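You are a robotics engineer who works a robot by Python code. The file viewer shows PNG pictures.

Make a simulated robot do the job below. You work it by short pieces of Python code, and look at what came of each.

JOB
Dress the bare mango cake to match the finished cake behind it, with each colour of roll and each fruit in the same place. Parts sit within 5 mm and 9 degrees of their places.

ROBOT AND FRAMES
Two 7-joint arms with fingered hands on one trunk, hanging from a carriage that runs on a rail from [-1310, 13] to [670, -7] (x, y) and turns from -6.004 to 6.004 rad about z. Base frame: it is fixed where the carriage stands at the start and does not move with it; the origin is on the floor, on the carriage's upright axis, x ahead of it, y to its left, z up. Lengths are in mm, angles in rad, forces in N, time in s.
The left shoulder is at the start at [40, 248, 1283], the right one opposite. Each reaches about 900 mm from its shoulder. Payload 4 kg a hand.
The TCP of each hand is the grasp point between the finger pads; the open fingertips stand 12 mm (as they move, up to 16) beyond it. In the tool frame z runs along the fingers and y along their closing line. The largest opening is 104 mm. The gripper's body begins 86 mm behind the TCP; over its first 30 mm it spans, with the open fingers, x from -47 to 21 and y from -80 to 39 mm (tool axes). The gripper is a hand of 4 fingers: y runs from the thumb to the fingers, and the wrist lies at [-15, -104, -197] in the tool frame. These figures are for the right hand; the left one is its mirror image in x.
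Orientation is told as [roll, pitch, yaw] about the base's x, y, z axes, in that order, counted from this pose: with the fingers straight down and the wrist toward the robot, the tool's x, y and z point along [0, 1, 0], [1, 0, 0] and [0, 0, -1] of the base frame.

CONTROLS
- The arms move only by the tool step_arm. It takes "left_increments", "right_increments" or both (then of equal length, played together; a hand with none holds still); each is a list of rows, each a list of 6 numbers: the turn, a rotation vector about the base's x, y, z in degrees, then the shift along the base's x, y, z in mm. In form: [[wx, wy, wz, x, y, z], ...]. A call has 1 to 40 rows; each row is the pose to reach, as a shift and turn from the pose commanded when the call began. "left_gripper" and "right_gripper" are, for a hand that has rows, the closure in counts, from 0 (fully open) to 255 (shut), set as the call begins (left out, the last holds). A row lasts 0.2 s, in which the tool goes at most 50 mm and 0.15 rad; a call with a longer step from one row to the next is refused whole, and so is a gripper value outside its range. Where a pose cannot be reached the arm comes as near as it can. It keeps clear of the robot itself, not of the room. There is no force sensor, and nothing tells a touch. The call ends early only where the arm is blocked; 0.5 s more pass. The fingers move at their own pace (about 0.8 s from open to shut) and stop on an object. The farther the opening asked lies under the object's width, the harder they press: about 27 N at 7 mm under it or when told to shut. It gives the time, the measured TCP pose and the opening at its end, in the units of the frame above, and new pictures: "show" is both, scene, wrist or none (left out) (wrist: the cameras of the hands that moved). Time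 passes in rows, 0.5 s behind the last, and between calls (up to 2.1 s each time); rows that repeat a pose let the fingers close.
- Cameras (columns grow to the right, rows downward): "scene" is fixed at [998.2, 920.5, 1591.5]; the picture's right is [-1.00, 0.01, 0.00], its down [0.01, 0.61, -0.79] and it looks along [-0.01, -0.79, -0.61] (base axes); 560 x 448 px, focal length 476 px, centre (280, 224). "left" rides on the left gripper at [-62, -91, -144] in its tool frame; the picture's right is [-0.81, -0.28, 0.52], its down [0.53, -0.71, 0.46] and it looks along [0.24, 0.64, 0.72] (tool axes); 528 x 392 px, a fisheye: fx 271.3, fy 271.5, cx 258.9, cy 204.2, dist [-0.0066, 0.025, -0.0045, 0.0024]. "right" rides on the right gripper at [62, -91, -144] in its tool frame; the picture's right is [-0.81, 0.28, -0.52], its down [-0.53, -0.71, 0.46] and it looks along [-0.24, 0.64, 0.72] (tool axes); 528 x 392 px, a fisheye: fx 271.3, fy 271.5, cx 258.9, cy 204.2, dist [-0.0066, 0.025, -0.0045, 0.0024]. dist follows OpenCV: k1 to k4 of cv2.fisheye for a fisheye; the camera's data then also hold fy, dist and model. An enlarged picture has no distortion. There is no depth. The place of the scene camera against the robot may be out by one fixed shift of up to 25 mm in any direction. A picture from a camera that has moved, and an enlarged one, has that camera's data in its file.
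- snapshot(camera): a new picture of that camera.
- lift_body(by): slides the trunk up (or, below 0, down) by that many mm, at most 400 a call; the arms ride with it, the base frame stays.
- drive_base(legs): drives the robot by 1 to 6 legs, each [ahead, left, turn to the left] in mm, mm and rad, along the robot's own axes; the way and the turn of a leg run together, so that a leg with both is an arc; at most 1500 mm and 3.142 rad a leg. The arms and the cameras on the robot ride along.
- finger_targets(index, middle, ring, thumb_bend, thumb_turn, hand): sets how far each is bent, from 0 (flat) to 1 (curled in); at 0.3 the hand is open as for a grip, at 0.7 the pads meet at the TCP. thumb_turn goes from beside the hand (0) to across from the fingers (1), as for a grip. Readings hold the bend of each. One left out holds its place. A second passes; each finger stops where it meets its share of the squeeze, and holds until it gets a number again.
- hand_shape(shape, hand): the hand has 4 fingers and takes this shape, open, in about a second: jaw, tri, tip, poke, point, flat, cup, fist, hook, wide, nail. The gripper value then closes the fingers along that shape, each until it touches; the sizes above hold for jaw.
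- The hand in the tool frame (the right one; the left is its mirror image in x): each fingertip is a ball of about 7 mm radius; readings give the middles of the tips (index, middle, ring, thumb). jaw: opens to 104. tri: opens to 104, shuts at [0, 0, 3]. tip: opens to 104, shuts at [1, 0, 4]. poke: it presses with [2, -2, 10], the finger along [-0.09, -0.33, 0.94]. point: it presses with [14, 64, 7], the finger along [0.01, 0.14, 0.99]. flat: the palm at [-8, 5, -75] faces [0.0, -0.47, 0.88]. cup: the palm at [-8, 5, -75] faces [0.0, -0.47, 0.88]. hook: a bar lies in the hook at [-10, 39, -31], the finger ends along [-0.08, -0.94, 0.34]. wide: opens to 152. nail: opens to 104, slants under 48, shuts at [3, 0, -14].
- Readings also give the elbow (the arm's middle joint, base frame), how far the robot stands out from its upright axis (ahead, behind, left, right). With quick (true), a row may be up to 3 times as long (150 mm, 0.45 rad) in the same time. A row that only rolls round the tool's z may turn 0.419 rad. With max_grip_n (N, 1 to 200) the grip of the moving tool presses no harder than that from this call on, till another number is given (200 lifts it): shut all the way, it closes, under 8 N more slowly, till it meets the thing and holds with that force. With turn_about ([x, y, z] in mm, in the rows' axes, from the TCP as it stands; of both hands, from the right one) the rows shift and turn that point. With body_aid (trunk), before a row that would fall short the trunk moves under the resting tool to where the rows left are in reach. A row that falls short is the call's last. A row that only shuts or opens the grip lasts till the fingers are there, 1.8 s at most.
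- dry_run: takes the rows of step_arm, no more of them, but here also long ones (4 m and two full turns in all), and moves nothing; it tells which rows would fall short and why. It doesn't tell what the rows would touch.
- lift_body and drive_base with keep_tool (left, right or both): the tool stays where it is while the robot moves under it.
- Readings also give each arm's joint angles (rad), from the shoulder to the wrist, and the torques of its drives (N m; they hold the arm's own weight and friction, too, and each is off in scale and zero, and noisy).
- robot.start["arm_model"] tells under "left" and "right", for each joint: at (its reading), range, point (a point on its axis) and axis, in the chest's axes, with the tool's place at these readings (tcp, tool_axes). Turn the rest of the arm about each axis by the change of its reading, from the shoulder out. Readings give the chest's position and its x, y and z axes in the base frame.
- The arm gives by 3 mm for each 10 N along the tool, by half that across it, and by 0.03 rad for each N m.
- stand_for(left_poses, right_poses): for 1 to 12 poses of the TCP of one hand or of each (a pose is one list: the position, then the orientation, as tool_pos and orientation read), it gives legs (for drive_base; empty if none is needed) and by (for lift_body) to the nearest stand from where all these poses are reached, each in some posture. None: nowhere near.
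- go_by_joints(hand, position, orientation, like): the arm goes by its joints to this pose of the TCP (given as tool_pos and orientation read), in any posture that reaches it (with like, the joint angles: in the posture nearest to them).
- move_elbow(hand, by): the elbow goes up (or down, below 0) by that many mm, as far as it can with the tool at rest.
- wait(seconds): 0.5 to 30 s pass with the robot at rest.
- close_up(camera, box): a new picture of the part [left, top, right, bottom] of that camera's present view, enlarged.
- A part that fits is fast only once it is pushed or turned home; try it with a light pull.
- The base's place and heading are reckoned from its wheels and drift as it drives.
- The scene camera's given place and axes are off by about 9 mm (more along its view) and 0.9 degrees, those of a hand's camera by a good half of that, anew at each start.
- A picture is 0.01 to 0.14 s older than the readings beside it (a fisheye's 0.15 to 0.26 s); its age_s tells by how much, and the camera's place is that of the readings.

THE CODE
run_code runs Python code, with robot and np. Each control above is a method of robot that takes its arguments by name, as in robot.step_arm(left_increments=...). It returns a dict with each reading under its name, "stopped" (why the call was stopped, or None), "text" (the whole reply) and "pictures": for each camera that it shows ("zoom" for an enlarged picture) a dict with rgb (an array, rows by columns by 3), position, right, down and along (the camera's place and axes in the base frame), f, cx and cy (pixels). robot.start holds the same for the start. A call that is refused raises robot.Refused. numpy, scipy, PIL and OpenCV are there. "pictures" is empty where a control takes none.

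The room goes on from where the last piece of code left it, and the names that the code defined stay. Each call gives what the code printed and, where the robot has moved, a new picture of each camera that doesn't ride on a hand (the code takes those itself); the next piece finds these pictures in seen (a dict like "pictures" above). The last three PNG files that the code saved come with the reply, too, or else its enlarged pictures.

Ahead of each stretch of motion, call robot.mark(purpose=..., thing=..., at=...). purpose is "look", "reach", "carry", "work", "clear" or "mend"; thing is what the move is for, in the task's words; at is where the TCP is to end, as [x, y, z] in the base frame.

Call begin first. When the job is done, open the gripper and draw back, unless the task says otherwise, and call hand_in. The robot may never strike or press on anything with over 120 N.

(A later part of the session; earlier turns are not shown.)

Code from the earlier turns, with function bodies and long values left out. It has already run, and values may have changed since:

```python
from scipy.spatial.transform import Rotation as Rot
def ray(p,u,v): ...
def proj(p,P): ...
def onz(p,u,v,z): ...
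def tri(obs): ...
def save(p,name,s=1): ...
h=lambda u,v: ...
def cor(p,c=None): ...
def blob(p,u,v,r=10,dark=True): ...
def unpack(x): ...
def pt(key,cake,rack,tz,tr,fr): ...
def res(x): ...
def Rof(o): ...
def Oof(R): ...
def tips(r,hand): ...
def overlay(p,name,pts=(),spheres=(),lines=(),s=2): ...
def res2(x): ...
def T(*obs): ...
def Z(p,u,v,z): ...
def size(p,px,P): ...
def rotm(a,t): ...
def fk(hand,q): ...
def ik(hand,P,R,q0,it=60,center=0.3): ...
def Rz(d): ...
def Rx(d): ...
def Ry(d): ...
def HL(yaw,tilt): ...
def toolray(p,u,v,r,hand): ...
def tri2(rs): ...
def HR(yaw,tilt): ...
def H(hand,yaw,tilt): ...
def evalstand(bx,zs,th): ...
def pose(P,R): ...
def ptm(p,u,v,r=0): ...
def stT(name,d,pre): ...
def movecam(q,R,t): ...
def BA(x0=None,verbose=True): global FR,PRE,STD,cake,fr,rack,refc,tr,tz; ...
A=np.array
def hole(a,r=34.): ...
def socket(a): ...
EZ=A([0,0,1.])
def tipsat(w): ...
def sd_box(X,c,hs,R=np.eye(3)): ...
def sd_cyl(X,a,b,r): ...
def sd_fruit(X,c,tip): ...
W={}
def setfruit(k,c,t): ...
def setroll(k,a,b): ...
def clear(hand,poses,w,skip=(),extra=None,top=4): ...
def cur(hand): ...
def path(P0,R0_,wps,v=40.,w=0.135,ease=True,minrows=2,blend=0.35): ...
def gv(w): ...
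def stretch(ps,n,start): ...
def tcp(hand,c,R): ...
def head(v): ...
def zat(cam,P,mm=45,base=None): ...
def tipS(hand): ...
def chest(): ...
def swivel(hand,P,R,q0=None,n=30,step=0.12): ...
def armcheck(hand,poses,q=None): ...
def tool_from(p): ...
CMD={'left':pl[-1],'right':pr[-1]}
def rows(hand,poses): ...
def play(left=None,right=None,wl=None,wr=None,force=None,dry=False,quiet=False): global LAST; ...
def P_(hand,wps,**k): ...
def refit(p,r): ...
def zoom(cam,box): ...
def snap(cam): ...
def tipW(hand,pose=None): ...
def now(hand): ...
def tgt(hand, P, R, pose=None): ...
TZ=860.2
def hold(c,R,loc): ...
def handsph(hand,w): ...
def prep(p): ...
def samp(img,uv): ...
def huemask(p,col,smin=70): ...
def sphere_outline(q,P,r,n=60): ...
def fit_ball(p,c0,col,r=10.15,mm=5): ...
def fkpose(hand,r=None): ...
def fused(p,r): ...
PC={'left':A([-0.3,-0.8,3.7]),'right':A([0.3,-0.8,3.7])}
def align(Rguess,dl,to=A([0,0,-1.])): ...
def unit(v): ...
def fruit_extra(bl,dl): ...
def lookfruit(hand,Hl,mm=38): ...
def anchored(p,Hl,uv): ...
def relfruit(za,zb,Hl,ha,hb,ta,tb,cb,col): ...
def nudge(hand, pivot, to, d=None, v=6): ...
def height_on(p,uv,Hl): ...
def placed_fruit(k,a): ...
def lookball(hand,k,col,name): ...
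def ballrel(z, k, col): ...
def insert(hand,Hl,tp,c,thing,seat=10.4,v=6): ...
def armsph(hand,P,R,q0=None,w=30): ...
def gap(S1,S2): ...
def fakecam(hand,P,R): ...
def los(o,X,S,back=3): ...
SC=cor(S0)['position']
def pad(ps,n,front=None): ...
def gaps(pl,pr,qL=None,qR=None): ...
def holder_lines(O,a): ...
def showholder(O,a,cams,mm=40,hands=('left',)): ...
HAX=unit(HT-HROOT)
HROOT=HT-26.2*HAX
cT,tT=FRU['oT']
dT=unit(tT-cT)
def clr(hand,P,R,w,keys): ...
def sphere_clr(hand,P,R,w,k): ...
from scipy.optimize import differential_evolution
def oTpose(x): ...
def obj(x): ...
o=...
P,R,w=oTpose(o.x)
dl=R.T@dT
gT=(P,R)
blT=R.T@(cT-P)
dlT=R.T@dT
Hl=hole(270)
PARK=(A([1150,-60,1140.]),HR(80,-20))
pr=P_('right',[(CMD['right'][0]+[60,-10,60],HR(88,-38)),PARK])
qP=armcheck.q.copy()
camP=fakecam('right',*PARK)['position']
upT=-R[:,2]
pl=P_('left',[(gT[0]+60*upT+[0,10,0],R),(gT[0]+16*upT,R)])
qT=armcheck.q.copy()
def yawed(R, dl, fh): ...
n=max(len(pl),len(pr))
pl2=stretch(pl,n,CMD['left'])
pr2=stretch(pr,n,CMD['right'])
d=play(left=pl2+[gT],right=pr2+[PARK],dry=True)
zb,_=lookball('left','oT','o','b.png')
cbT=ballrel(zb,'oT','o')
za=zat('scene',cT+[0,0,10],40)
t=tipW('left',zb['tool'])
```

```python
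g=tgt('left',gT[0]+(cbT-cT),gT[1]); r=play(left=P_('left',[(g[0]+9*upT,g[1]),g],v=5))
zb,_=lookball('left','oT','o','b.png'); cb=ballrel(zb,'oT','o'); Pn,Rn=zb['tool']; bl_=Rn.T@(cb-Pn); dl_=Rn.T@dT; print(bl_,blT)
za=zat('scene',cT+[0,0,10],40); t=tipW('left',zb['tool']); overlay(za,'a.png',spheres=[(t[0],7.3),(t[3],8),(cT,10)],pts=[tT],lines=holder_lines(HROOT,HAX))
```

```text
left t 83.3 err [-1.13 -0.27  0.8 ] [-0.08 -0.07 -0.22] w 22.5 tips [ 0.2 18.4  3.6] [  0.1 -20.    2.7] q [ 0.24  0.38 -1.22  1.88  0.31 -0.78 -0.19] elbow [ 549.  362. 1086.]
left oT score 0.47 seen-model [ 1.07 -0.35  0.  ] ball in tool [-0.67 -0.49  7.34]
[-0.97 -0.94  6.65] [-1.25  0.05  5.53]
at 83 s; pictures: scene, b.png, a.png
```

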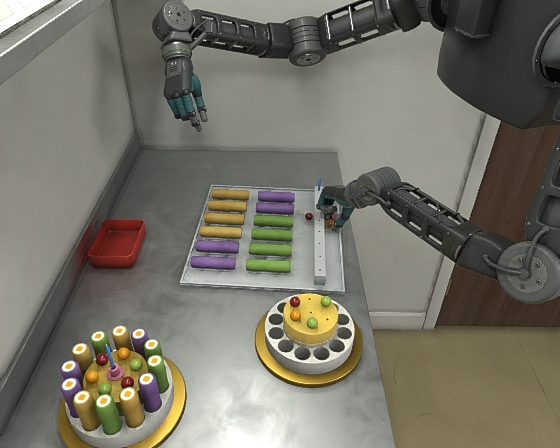

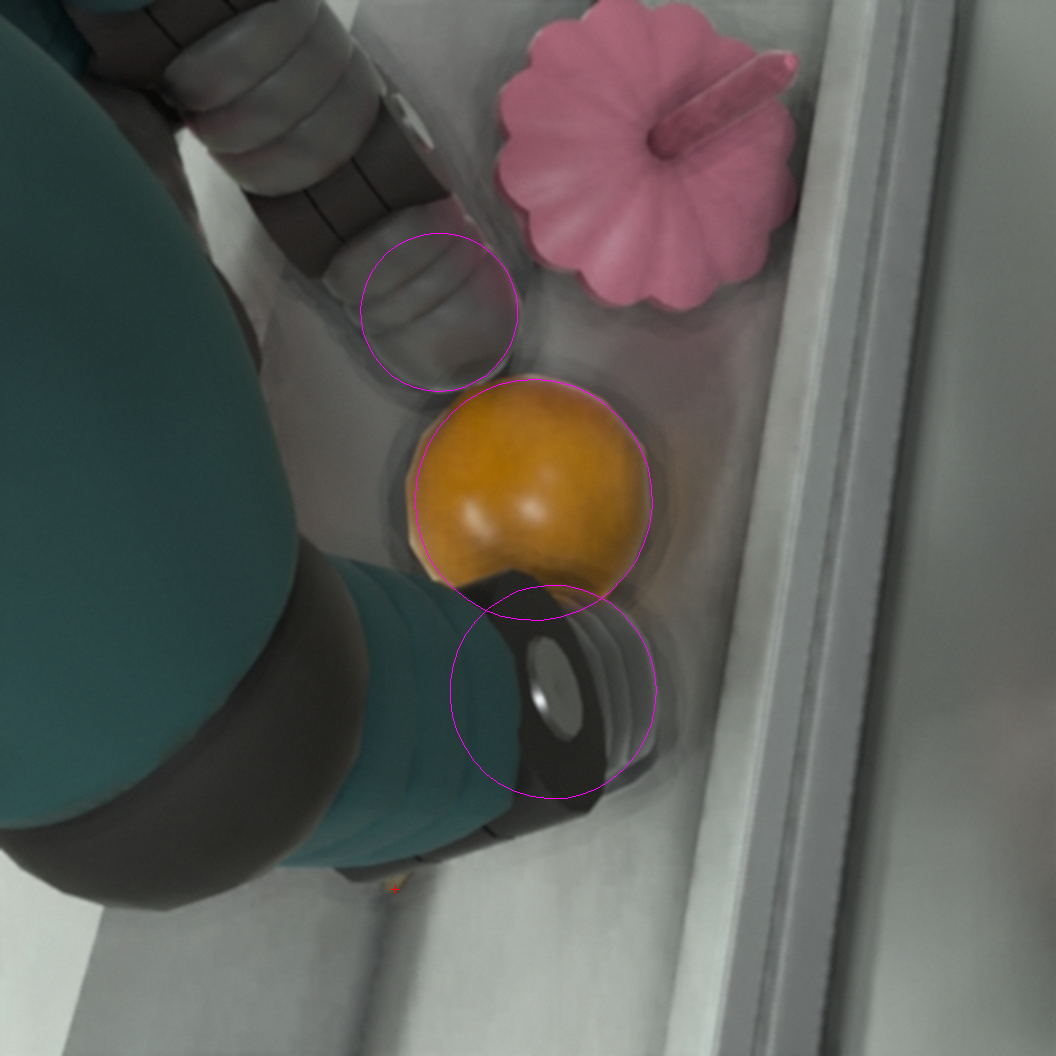

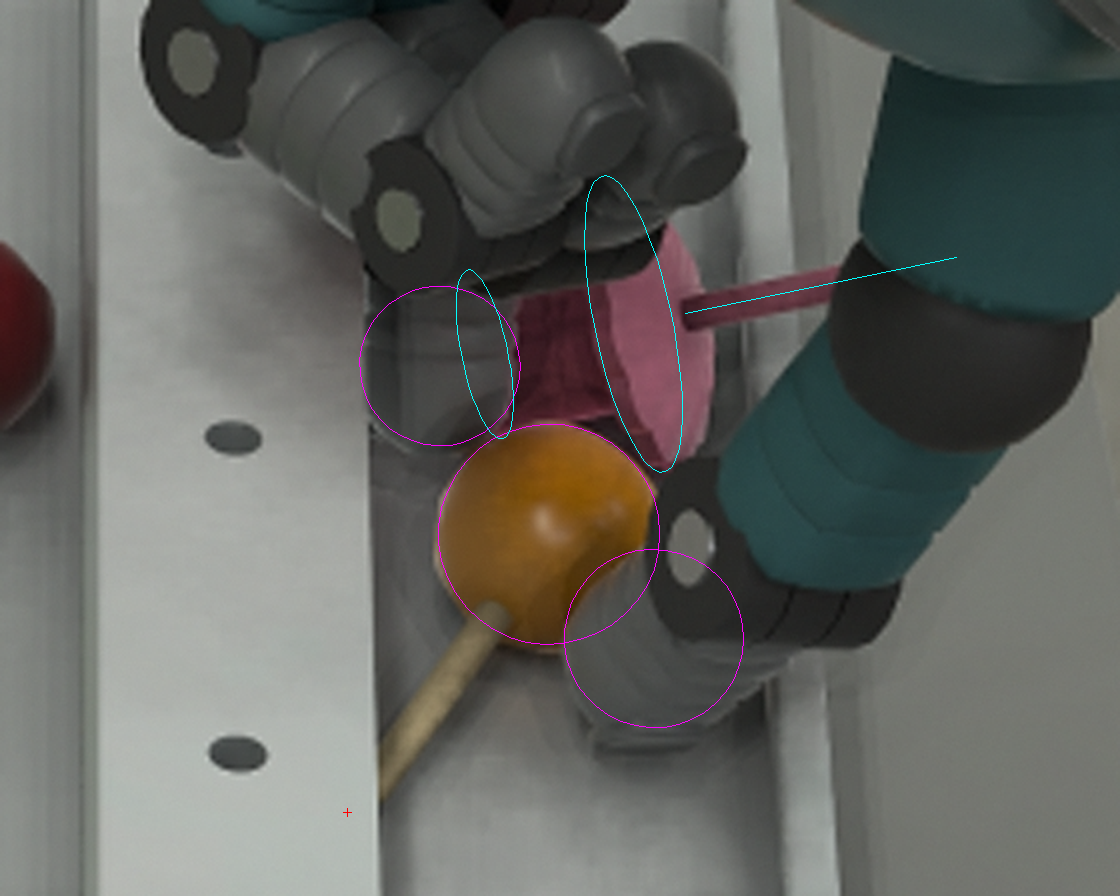

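```python
Pc,Rc=CMD['left']; r=play(left=[(Pc+[0,0,-1.6],Rc)])
zb=zat('left',cT,42); cb=ballrel(zb,'oT','o'); Pn,Rn=zb['tool']; bl_=Rn.T@(cb-Pn); print(bl_)
r=play(left=[CMD['left']],wl=0,force=10)
zb,_=lookball('left','oT','o','b.png'); cb=ballrel(zb,'oT','o'); Pn,Rn=zb['tool']; bl_=Rn.T@(cb-Pn); print(bl_)
c2=A([1104,278,TZ+10]); R2=Rz(90-head(Rn@dl_))@Rn; R2=rotm(np.cross(R2@dl_,EZ),np.radians(2.5))@R2; print(R2@dl_,R2[:,1],R2[:,2])
Pc,Rc=CMD['left']; W.pop('oT')
pl=P_('left',[(Pc+22*upT+[-1,0,0],Rc),(Pc+60*upT+[0,15,0],Rc),hold(A([1050,190,950]),Rz(-8)@R2,bl_),hold(c2+[-3,-6,40],R2,bl_),hold(c2+[0,0,7],R2,bl_)],v=36)
print(len(pl),clear('left',pl,18,extra=fruit_extra(bl_,dl_)),armcheck('left',pl),min(gaps(pl,[CMD['right']]*len(pl))),clear('left',[hold(c2,R2,bl_)],32))
```

```text
left t 83.5 err [-1.13 -0.37  2.3 ] [-0.   -0.09 -0.04] w 22.5 tips [ 0.2 18.4  3.6] [  0.1 -20.    2.7] q [ 0.24  0.38 -1.22  1.88  0.31 -0.78 -0.19] elbow [ 549.  362. 1086.]
[-0.75 -0.65  6.27]
left t 84.2 err [-0.33  0.13  3.6 ] [-0.   -0.09 -0.04] w 14.3 tips [ 0.  15.1  5.3] [ -0.1 -17.4   2.9] q [ 0.24  0.38 -1.22  1.88  0.31 -0.78 -0.19] elbow [ 549.  362. 1086.]
left oT score 0.40 seen-model [ 2.85 -1.35  0.  ] ball in tool [-0.1   1.3   7.69]
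[-0.94  0.02  5.75]
[-0.    0.98 -0.22] [ 0.86 -0.5   0.13] [ 0.22  0.13 -0.97]
16 [(1.8, 'rack', 'row0', 's79'), (6.1, 'holder', 'row0', 's0'), (6.8, 'table', 'row15', 's75'), (13.6, 'floor', 'row0', 's79')] arm clear [('cake', 67), ('table', 148)] margin 0.44 err 0.0 elbow [ 643.  403. 1138.] q [ 0.57  0.43 -0.87  1.27  0.67 -0.62 -0.26] 220 [(1.8, 'table', 'row0', 's1'), (42.3, 'prN', 'row0', 's74'), (43.4, 'cake', 'row0', 's74'), (53.2, 'poN', 'row0', 's66')]
at 84 s; pictures: scene, b.png
```

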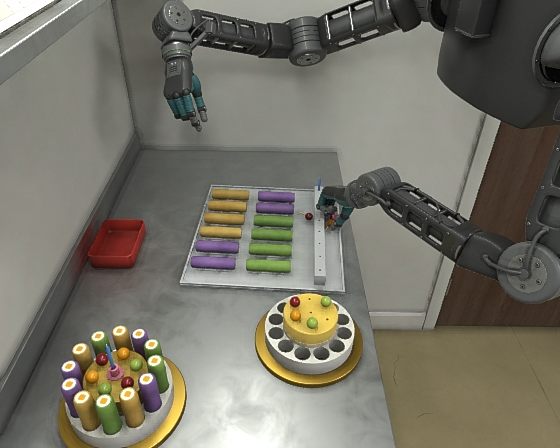

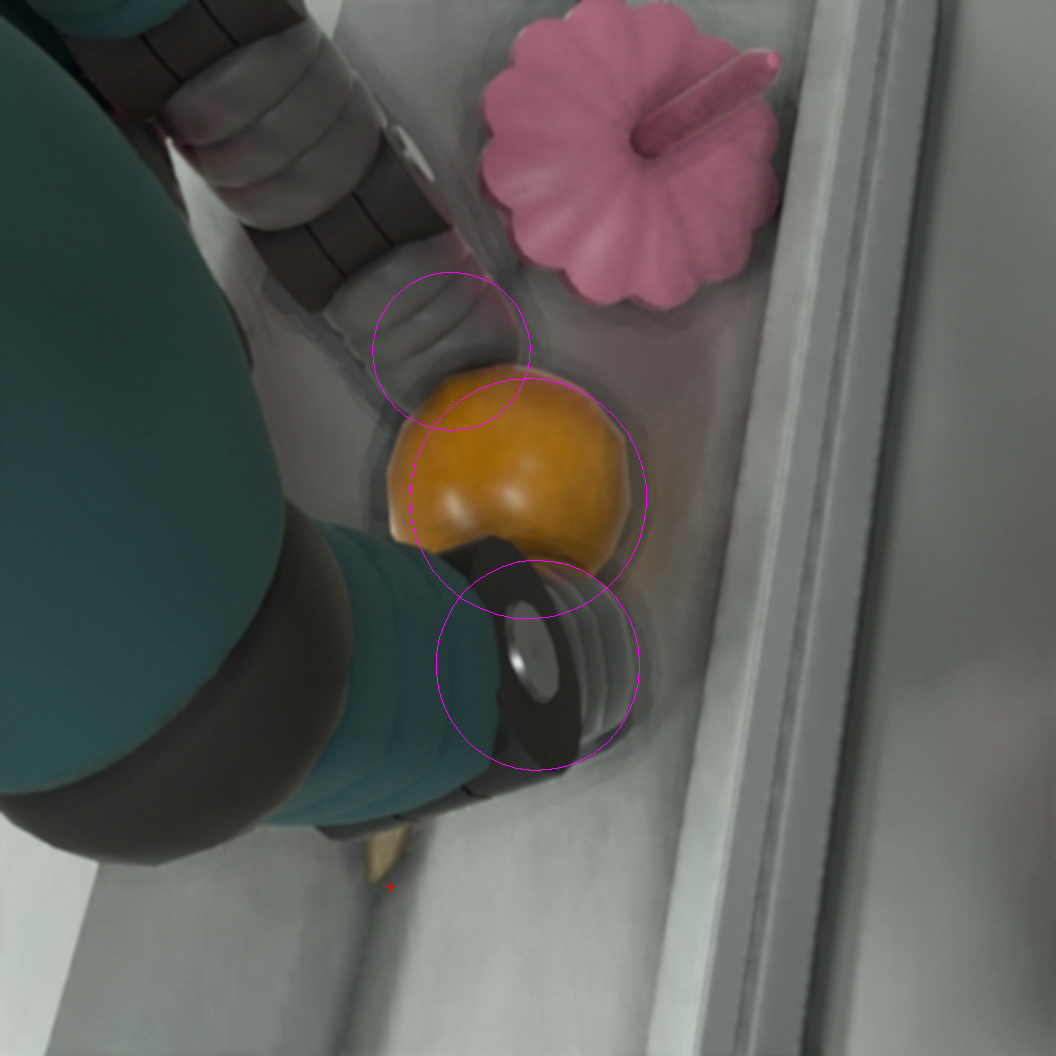

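```python
d=play(left=pl,dry=True); assert d['text'].startswith('every'),d['text']
robot.mark(purpose='carry',thing='orange fruit, to the free table for a square grip',at=[float(x) for x in hold(c2,R2,bl_)[0]])
r=play(left=pl)
Pn,Rn=now('left'); cb=Pn+Rn@bl_; print(cb)
za=zat('scene',cb,45); zb=zat('left',cb,45)
for z,n in((za,'a.png'),(zb,'b.png')): overlay(z,n,spheres=[(cb,10)],pts=[cb+36*Rn@dl_])
```

```text
left t 87.9 err [ 0.56 -0.58  1.93] [-0.26  0.26  0.16] w 13.7 tips [-0.4 13.7  3.7] [ -1.4 -14.9   2.7] q [ 0.57  0.43 -0.85  1.27  0.66 -0.63 -0.26] elbow [ 643.  400. 1138.]
[1104.7   277.17  879.35]
at 88 s; pictures: scene, a.png, b.png
```

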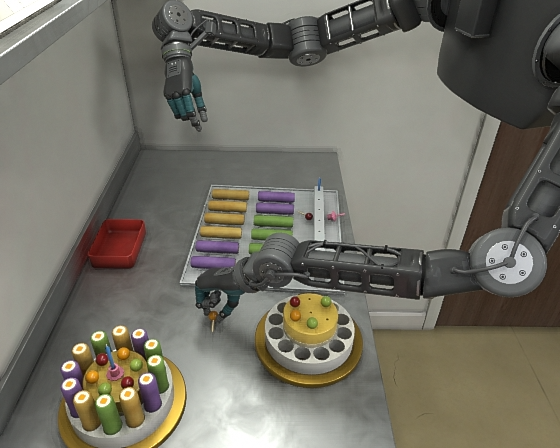

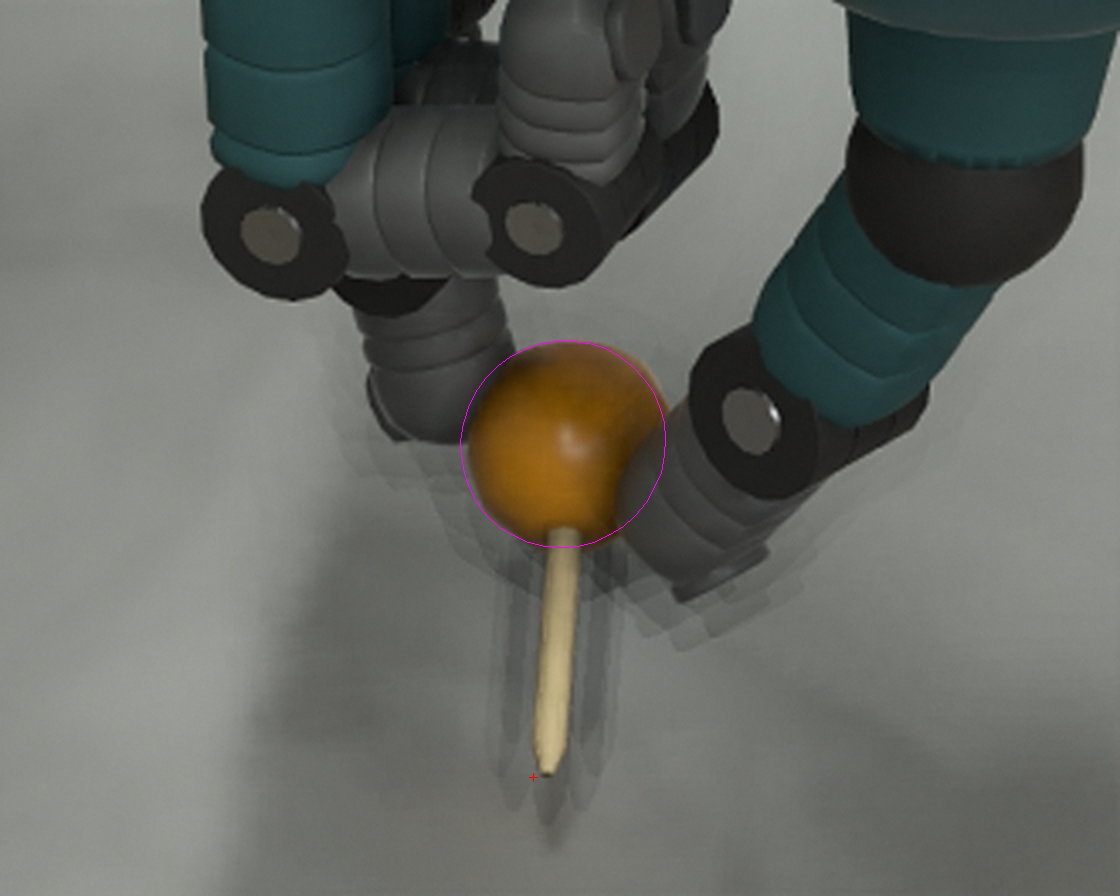

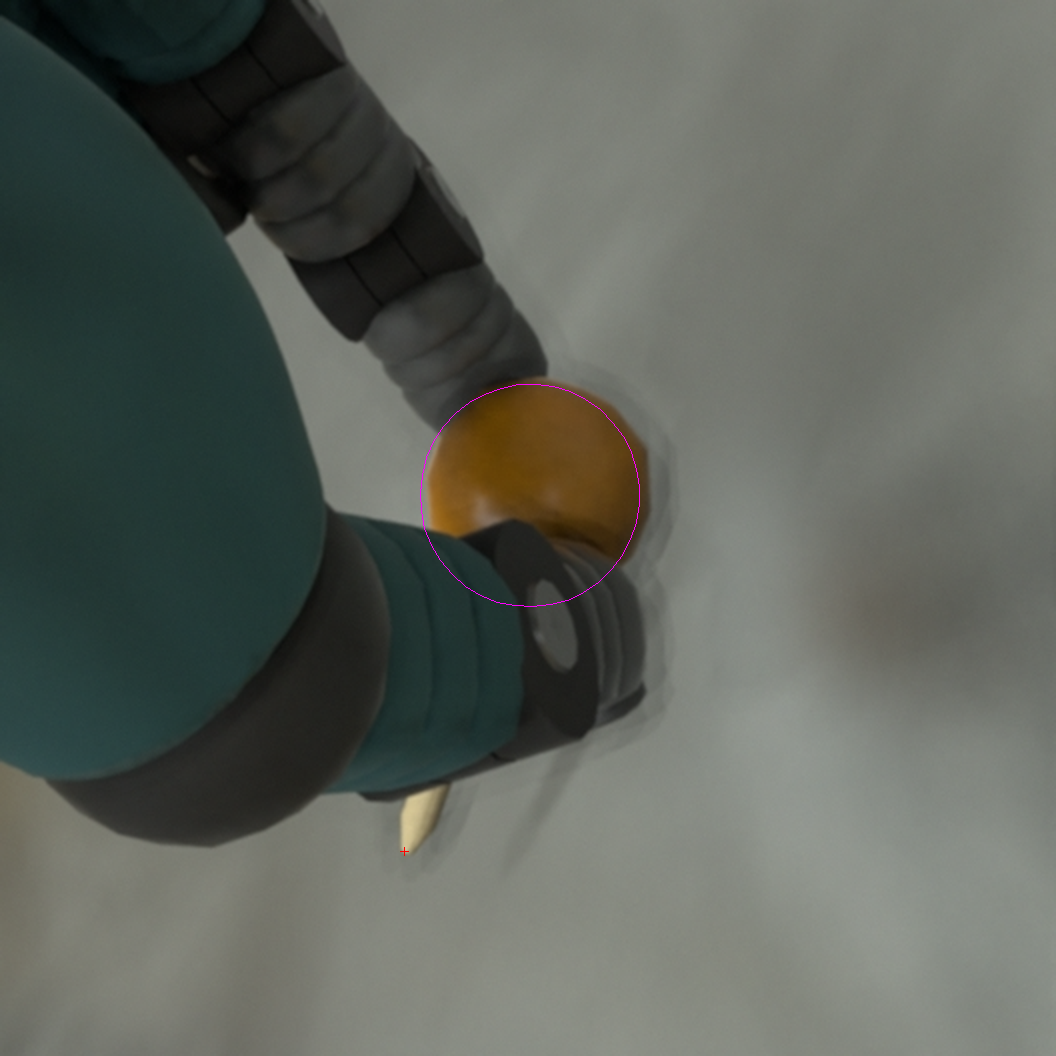

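```python
c,e=T((za,*fit_ball(za,cb,'o',mm=3)[0]),(zb,*fit_ball(zb,cb,'o',mm=3)[0])); print(c,e)
Pc,Rc=CMD['left']; r=play(left=P_('left',[(Pc-[0,0,c[2]-870.0],Rc)],v=7))
r=play(left=[CMD['left']],wl=35)
cb=c*[1,1,0]+[0,0,870.2]; za=zat('scene',cb+[0,12,0],40); u,s=fit_ball(za,cb,'o',mm=6); cb=Z(za,*u,869.9); print(cb,s)
zb=zat('left',cb+[0,12,0],45)
for z,n in((za,'a.png'),(zb,'b.png')): overlay(z,n,spheres=[(cb,10)],pts=[cb+36*Rn@dl_])
```

```text
[1104.15  276.58  878.81] [0.3, 0.3]
left t 88.9 err [ 0.96 -0.58  2.64] [-0.32  0.16  0.27] w 13.7 tips [-0.4 13.7  3.7] [ -1.4 -14.9   2.7] q [ 0.57  0.42 -0.86  1.24  0.67 -0.6  -0.27] elbow [ 642.  400. 1135.]
left t 90.4 err [ 1.36 -1.08  3.14] [-0.22  0.23  0.28] w 37.4 tips [ 0.3 24.9  4.4] [  0.3 -29.    3.2] q [ 0.57  0.41 -0.86  1.24  0.67 -0.61 -0.27] elbow [ 642.  400. 1135.]
[1104.22  277.92  869.9 ] 0.5565490417160536
at 90 s; pictures: scene, a.png, b.png
```

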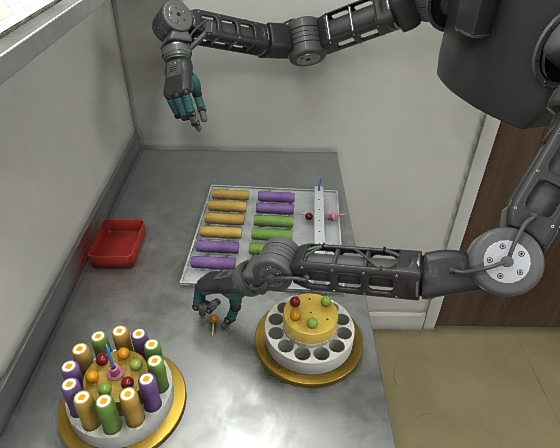

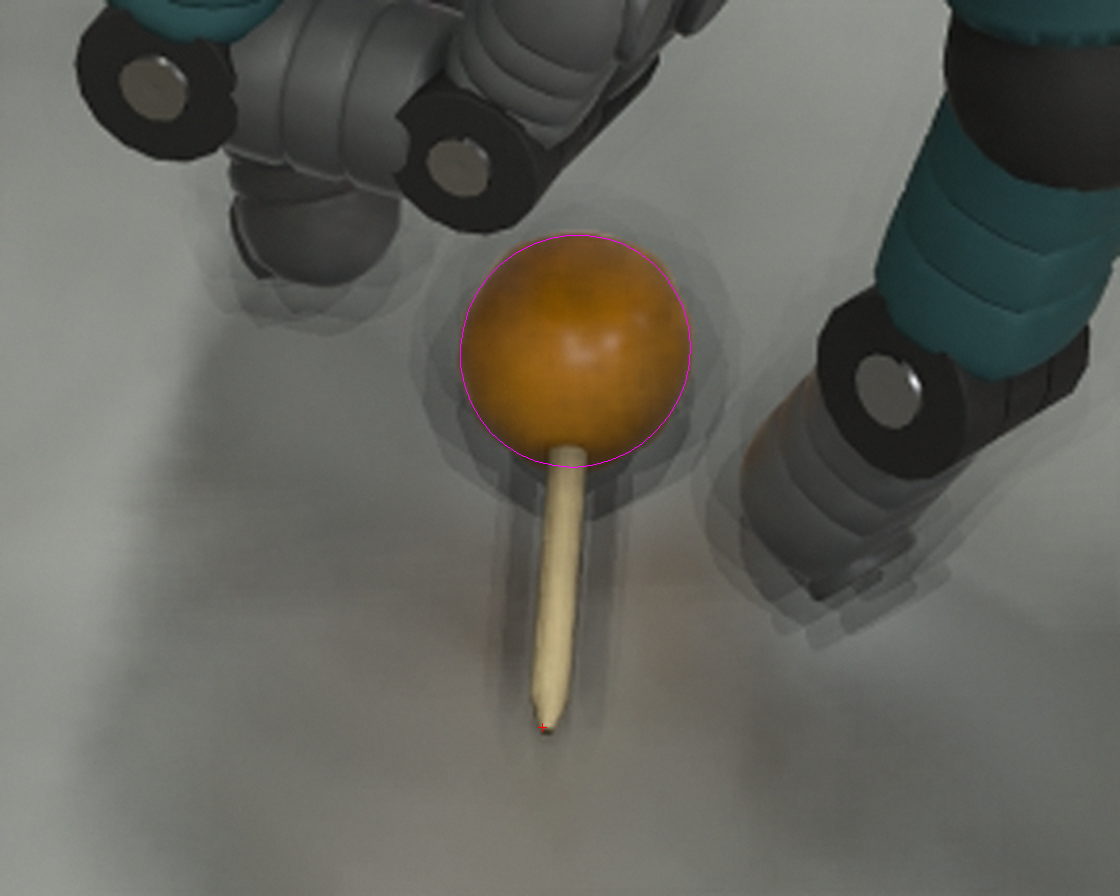

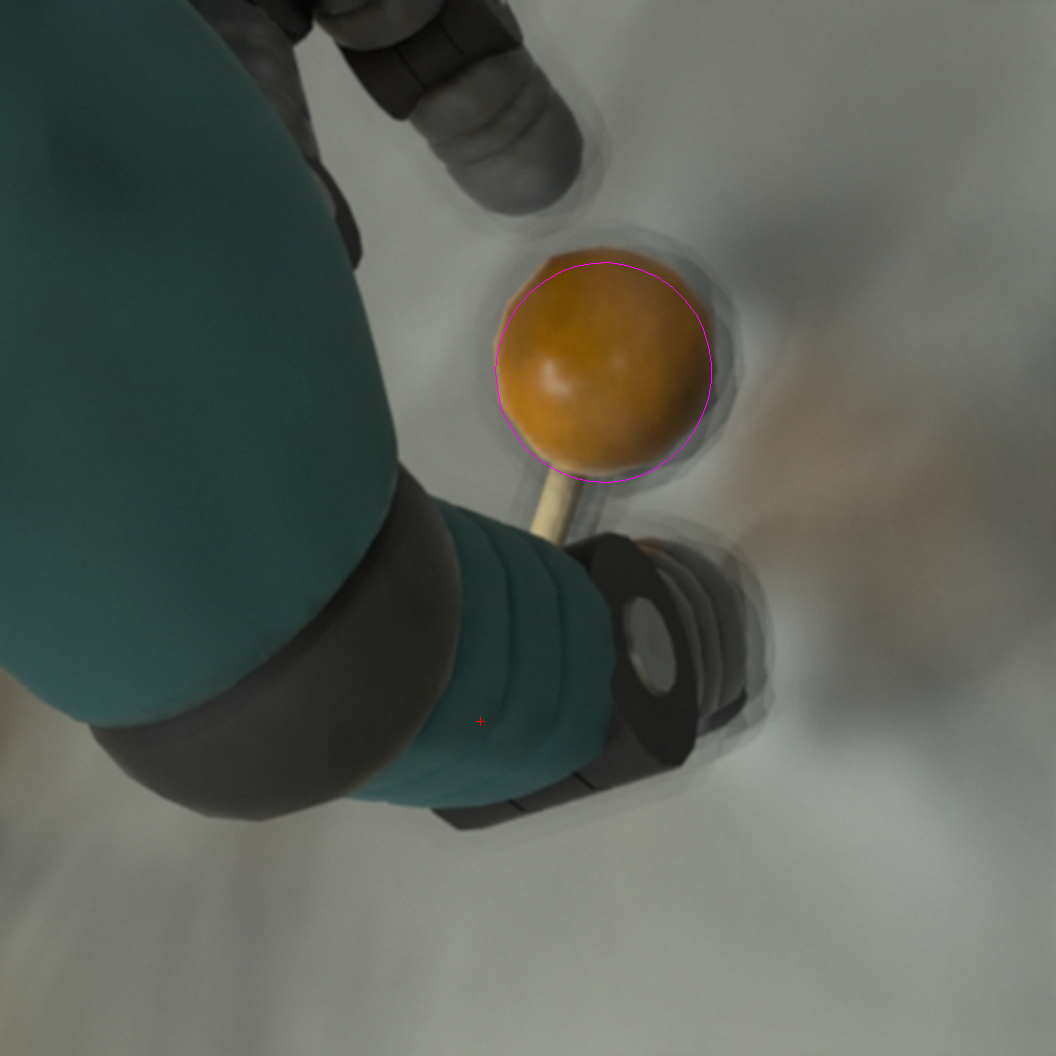

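```python
def ray_sphere(p,uv,c,L,near):
    o,d=ray(cor(p),*uv); t=(c-o)@d; s=np.sqrt(max(L*L-np.sum((o+t*d-c)**2),0)); return min((o+(t+k*s)*d for k in(1,-1)),key=lambda X:np.linalg.norm(X-near))
tT=ray_sphere(za,h(547,733),cb,36.3,cb+36*Rn@dl_); setfruit('oT',cb,tT); cT=cb; dT=unit(tT-cT); print(tT,dT)
Rl=HL(head(dT)-90,44); g=tcp('left',cT+[0,0,0.3],Rl); dlT=Rl.T@dT; Pc,Rc=CMD['left']
pl=P_('left',[(tcp('left',cT+[0,0,4],Rot.from_matrix([Rc,Rl]).mean().as_matrix())),(g[0]-[0.7,-0.5,1.2],Rl)]); print(len(pl),clear('left',pl,38),armcheck('left',pl)); qT=armcheck.q.copy()
Hl=hole(270); SRp=armsph('right',*CMD['right'])[0]; camP=cor(snap('right'))['position']
for fh in range(-120,30,15):
    Rp=yawed(HL(0,-30),dlT,fh); gp=hold(Hl+[0,0,39],Rp,PC['left'])
    pp=path(*g,[(g[0]+[0,0,60],Rl),hold(Hl+[0,0,80],Rp,PC['left']),gp]); a=armcheck('left',pp,q=qT); SL,_,_,_=armsph('left',*gp,q0=armcheck.q)
    print(fh,len(pp),[clear('left',[hold(Hl+[0,0,z],Rp,PC['left'])],28,top=1)[0][:2] for z in(12,18,22)],'los scene %.0f right %.0f'%(los(SC,Hl,SL),los(camP,Hl,SL)),a[10:70])
robot.mark(purpose='reach',thing='orange fruit, squarely from behind its pick',at=[float(x) for x in g[0]])
r=play(left=pl)
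zb,_=lookball('left','oT','o','b.png'); cb=ballrel(zb,'oT','o'); Pn,Rn=zb['tool']; bl_=Rn.T@(cb-Pn); dl_=Rn.T@dT; print(bl_,dl_)
za=zat('scene',cT+[0,10,5],40); t=tipW('left',zb['tool']); overlay(za,'a.png',spheres=[(t[0],7.3),(t[3],8),(cT,10)],pts=[tT])
```

```text
[1103.71  313.17  861.24] [-0.01  0.97 -0.24]
8 [(0.6, 'table', 'row0', 's1'), (6.8, 'oT', 'row3', 's1'), (20.5, 'f0', 'row7', 's74'), (35.5, 'f1', 'row7', 's74')] arm clear [('cake', 60), ('table', 108)] margin 0.41 err 0.0 elbow [ 687.  276. 1120.] q [ 0.57  0.01 -0.87  0.97 -0.54 -1.14  0.5 ]
-120 15 [(-4.7, 'pgF'), (-1.8, 'pgF'), (0.5, 'pgF')] los scene 0 right 17 [('cake', 106), ('rack', 126)] margin 0.43 err 0.0 elbow [ 5
-105 15 [(-4.7, 'pgF'), (-1.5, 'pgF'), (1.3, 'pgF')] los scene 1 right 21 [('cake', 106), ('rack', 126)] margin 0.43 err 0.0 elbow [ 4
-90 14 [(-5.5, 'poN'), (0.2, 'poN'), (3.6, 'pgF')] los scene -2 right 25 [('cake', 106), ('rack', 127)] margin 0.43 err 0.0 elbow [ 4
-75 15 [(-3.9, 'prN'), (-0.8, 'prN'), (1.9, 'prN')] los scene -6 right 28 [('cake', 106), ('rack', 126)] margin 0.38 err 0.0 elbow [ 4
-60 15 [(-5.1, 'prN'), (-2.0, 'prN'), (0.4, 'prN')] los scene -3 right 29 [('cake', 106), ('rack', 126)] margin 0.29 err 0.0 elbow [ 4
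-45 16 [(-2.8, 'prN'), (-0.7, 'prN'), (1.4, 'prN')] los scene 2 right 26 [('cake', 106), ('rack', 126)] margin 0.24 err 0.0 elbow [ 4
-30 17 [(1.4, 'prN'), (2.7, 'prN'), (4.5, 'prN')] los scene 9 right 22 [('cake', 106), ('rack', 126)] margin 0.23 err 0.0 elbow [ 4
-15 18 [(1.9, 'pgF'), (6.7, 'pgF'), (8.9, 'prN')] los scene 5 right 19 [('cake', 106), ('rack', 126)] margin 0.27 err 0.0 elbow [ 4
0 19 [(3.0, 'pgF'), (7.2, 'pgF'), (10.2, 'pgF')] los scene 5 right 15 [('cake', 106), ('rack', 127)] margin 0.35 err 0.0 elbow [ 4
15 20 [(3.6, 'pgF'), (7.9, 'pgF'), (9.7, 'pgF')] los scene 8 right 12 [('cake', 106), ('rack', 127)] margin 0.30 err 0.0 elbow [ 4
left t 92.5 err [-0.55  0.23  1.93] [-0.16 -0.29  0.15] w 34.7 tips [ 0.3 24.9  4.4] [  0.2 -25.7   2.7] q [ 0.56  0.01 -0.86  0.98 -0.55 -1.14  0.5 ] elbow [ 686.  278. 1118.]
left oT score 0.76 seen-model [-0.07  0.96  0.  ] ball in tool [0.01 0.82 4.13]
[-0.24  0.43  3.56] [ 0.54 -0.    0.84]
at 93 s; pictures: scene, b.png, a.png
```

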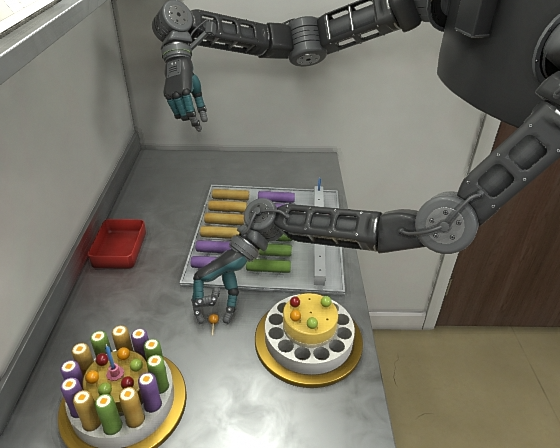

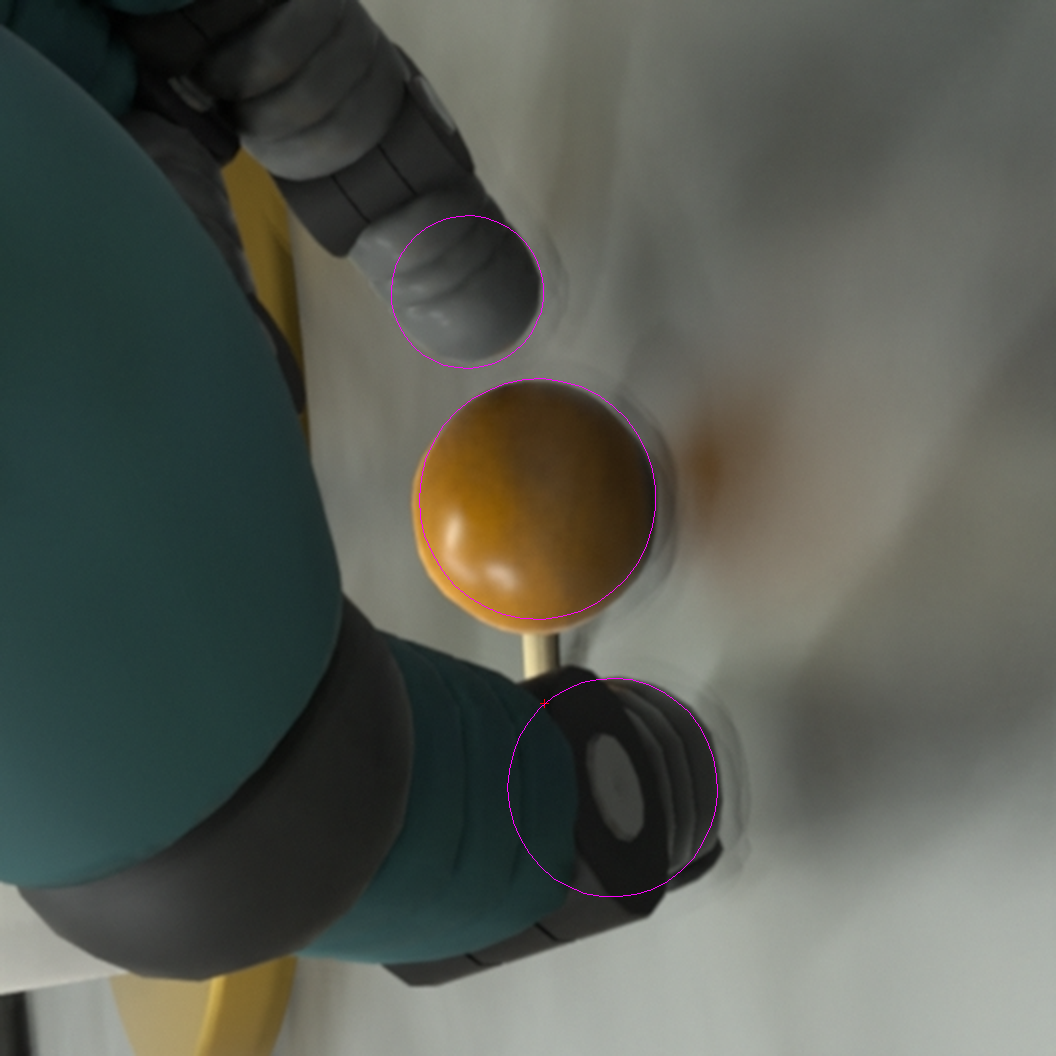

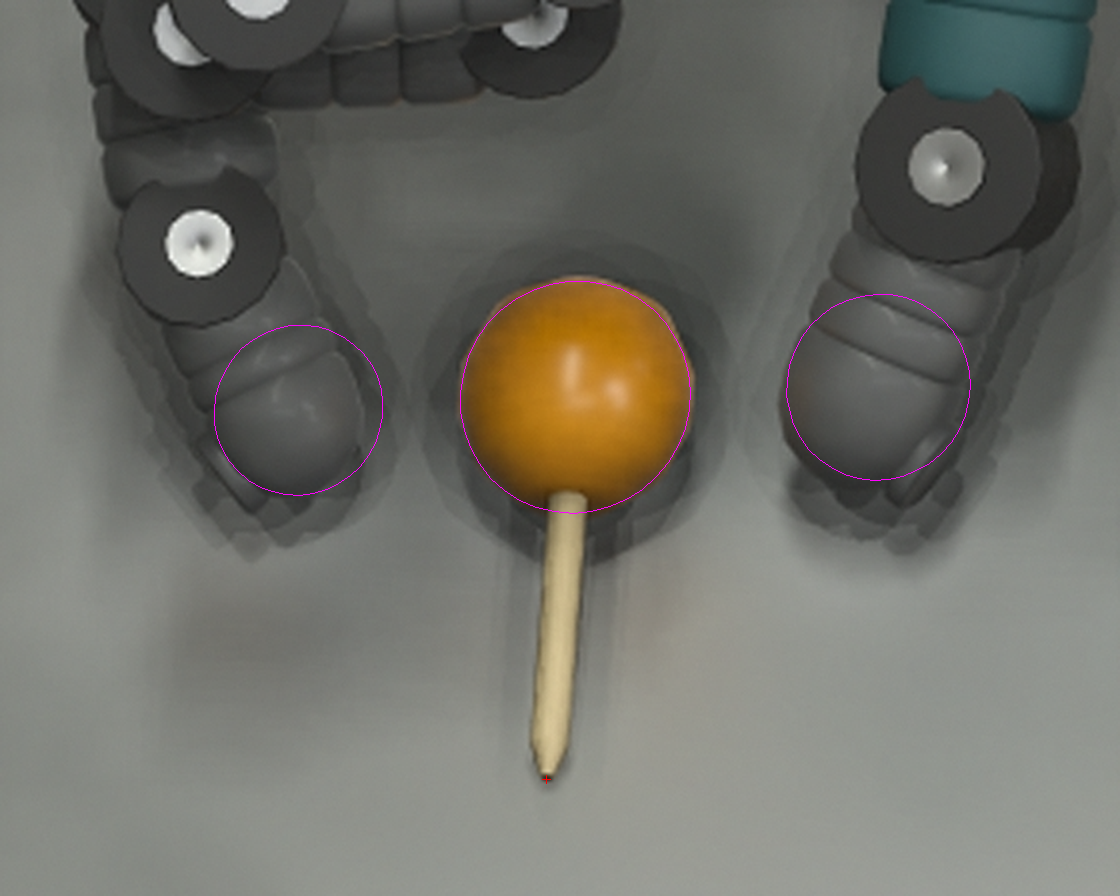

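```python
r=play(left=[CMD['left']],wl=0,force=10); assert 8<r['left_width']<22
ft=A(r['left_fingertips']); bl_[1]=(ft[0][1]+ft[3][1])/2+1.0; W.pop('oT')
Rp=yawed(HL(0,-30),dl_,-28); Pc,Rc=CMD['left']; Rm=Rot.from_matrix([Rc,Rp]).mean().as_matrix()
pl=P_('left',[(Pc+[-3,0,40],Rc),hold(A([1020,280,995]),Rm,bl_),hold(Hl+[8,0,72],Rp,bl_),hold(Hl+[0,0,39.5],Rp,bl_)])
print(len(pl),clear('left',pl[1:],18,extra=fruit_extra(bl_,dl_)),armcheck('left',pl))
d=play(left=pl+[hold(Hl+[0,0,18],Rp,bl_)],dry=True); assert d['text'].startswith('every'),d['text']
robot.mark(purpose='carry',thing='orange fruit',at=[float(x) for x in hold(Hl+[0,0,19],Rp,bl_)[0]])
r=play(left=pl)
def lookfruit2(Hl,mm=34):
    Pn,Rn=now('left'); cb=Pn+Rn@bl_; tp=cb+36.3*Rn@dl_
    za=zat('scene',(cb+Hl)/2,mm); zo=zat('right',(cb+Hl)/2,mm)
    for z,n in((za,'a.png'),(zo,'b.png')): overlay(z,n,spheres=[(cb,10)],pts=[tp,Hl])
    print('predicted tip - hole',tp-Hl); return za,zo,cb,tp
za,zo,cb,tp=lookfruit2(Hl)
```

```text
left t 94.0 err [-0.25 -0.27  1.83] [-0.28 -0.29  0.04] w 15.3 tips [-1.3 11.3  4.2] [ -1.2 -16.8   3.1] q [ 0.56  0.01 -0.86  0.98 -0.55 -1.14  0.5 ] elbow [ 686.  278. 1118.]
16 [(2.8, 'cake', 'row14', 's79'), (14.8, 'prN', 'row10', 's79'), (21.7, 'pgF', 'row14', 's78'), (33.3, 'poN', 'row14', 's12')] arm clear [('cake', 105), ('rack', 124)] margin 0.27 err 0.0 elbow [ 416.  270. 1069.] q [-0.32  0.16 -0.25  2.22 -0.33 -1.14  1.35]
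left t 97.7 err [-0.09  0.19  1.4 ] [ 0.03  0.2  -0.11] w 14.2 tips [-1.3 11.3  4.2] [ -1.2 -16.8   3.1] q [-0.3   0.22 -0.28  2.22 -0.33 -1.16  1.41] elbow [ 417.  291. 1072.]
predicted tip - hole [-0.5   0.03  5.04]
at 98 s; pictures: scene, a.png, b.png
```

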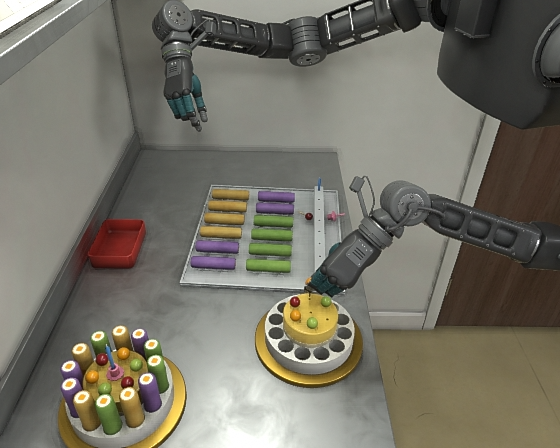

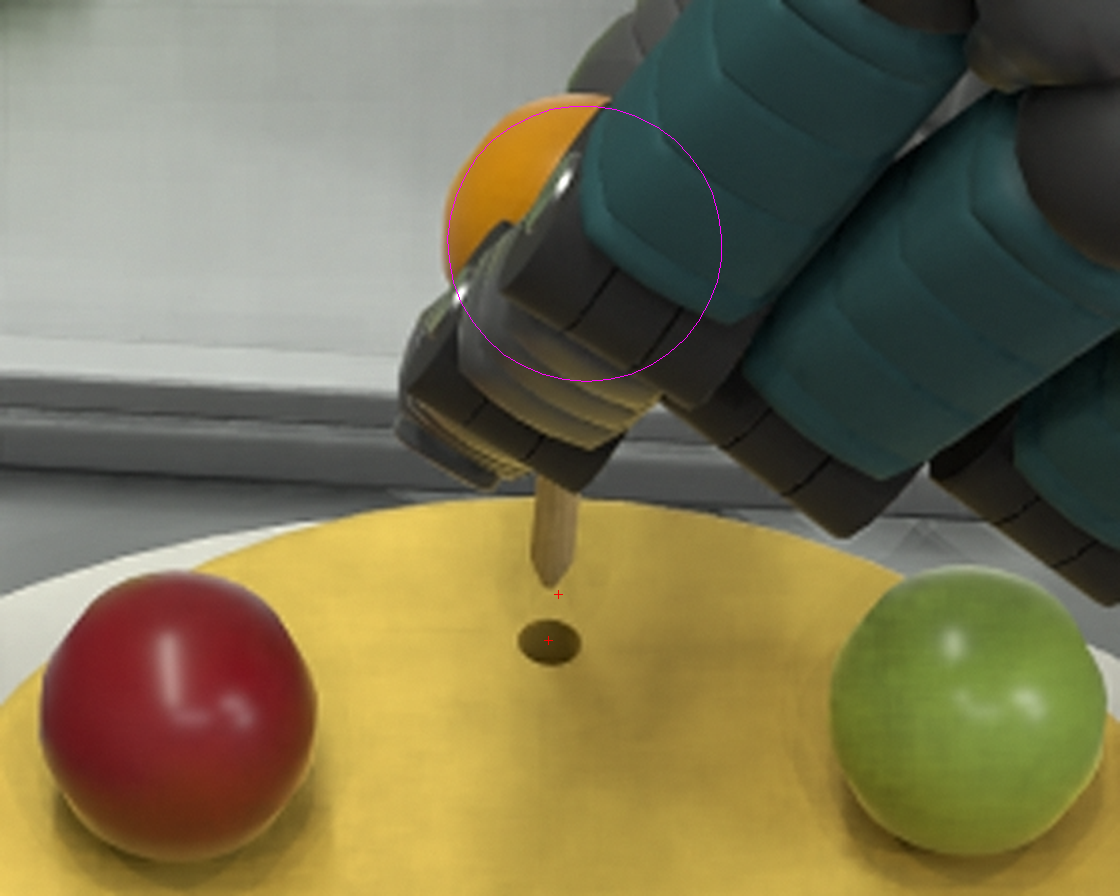

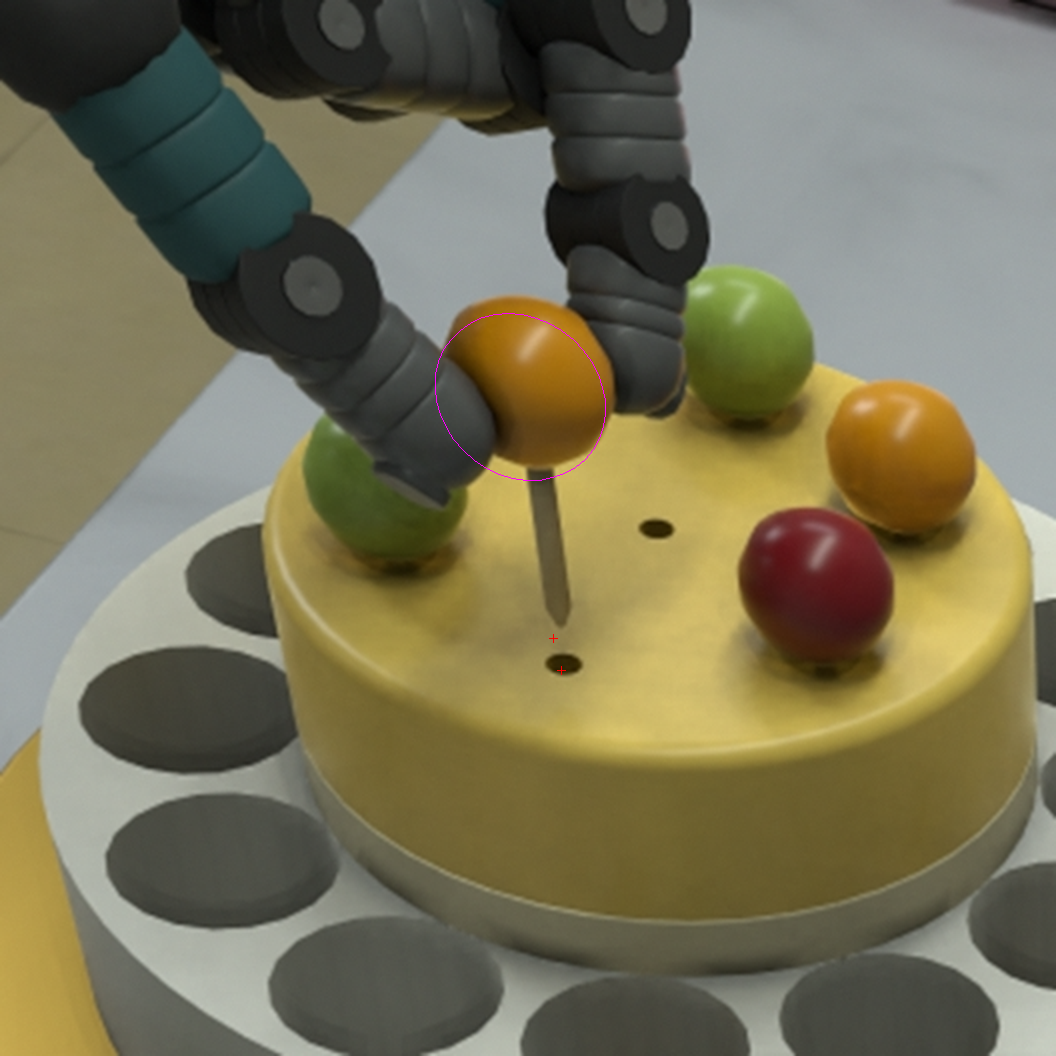

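```python
import inspect
tp_,c_,d_=relfruit(za,zo,Hl,(549,642),(563,664),(552,589),(562,627),cb,'o')
Pn,Rn=now('left'); print(Rn@dl_, cb-Hl)
za,zo,cb,tp=lookfruit2(Hl)
```

```text
tip-hole [0.26 0.29 5.87] [0.2, 0.2] ball-hole [ 0.01  0.47 42.81] [0.2, 0.2] scores 0.32 0.73 len 36.9 tilt 0.5
[-0.  0. -1.] [-0.42 -0.03 41.34]
predicted tip - hole [-0.5   0.03  5.04]
at 98 s; pictures: a.png, b.png
```

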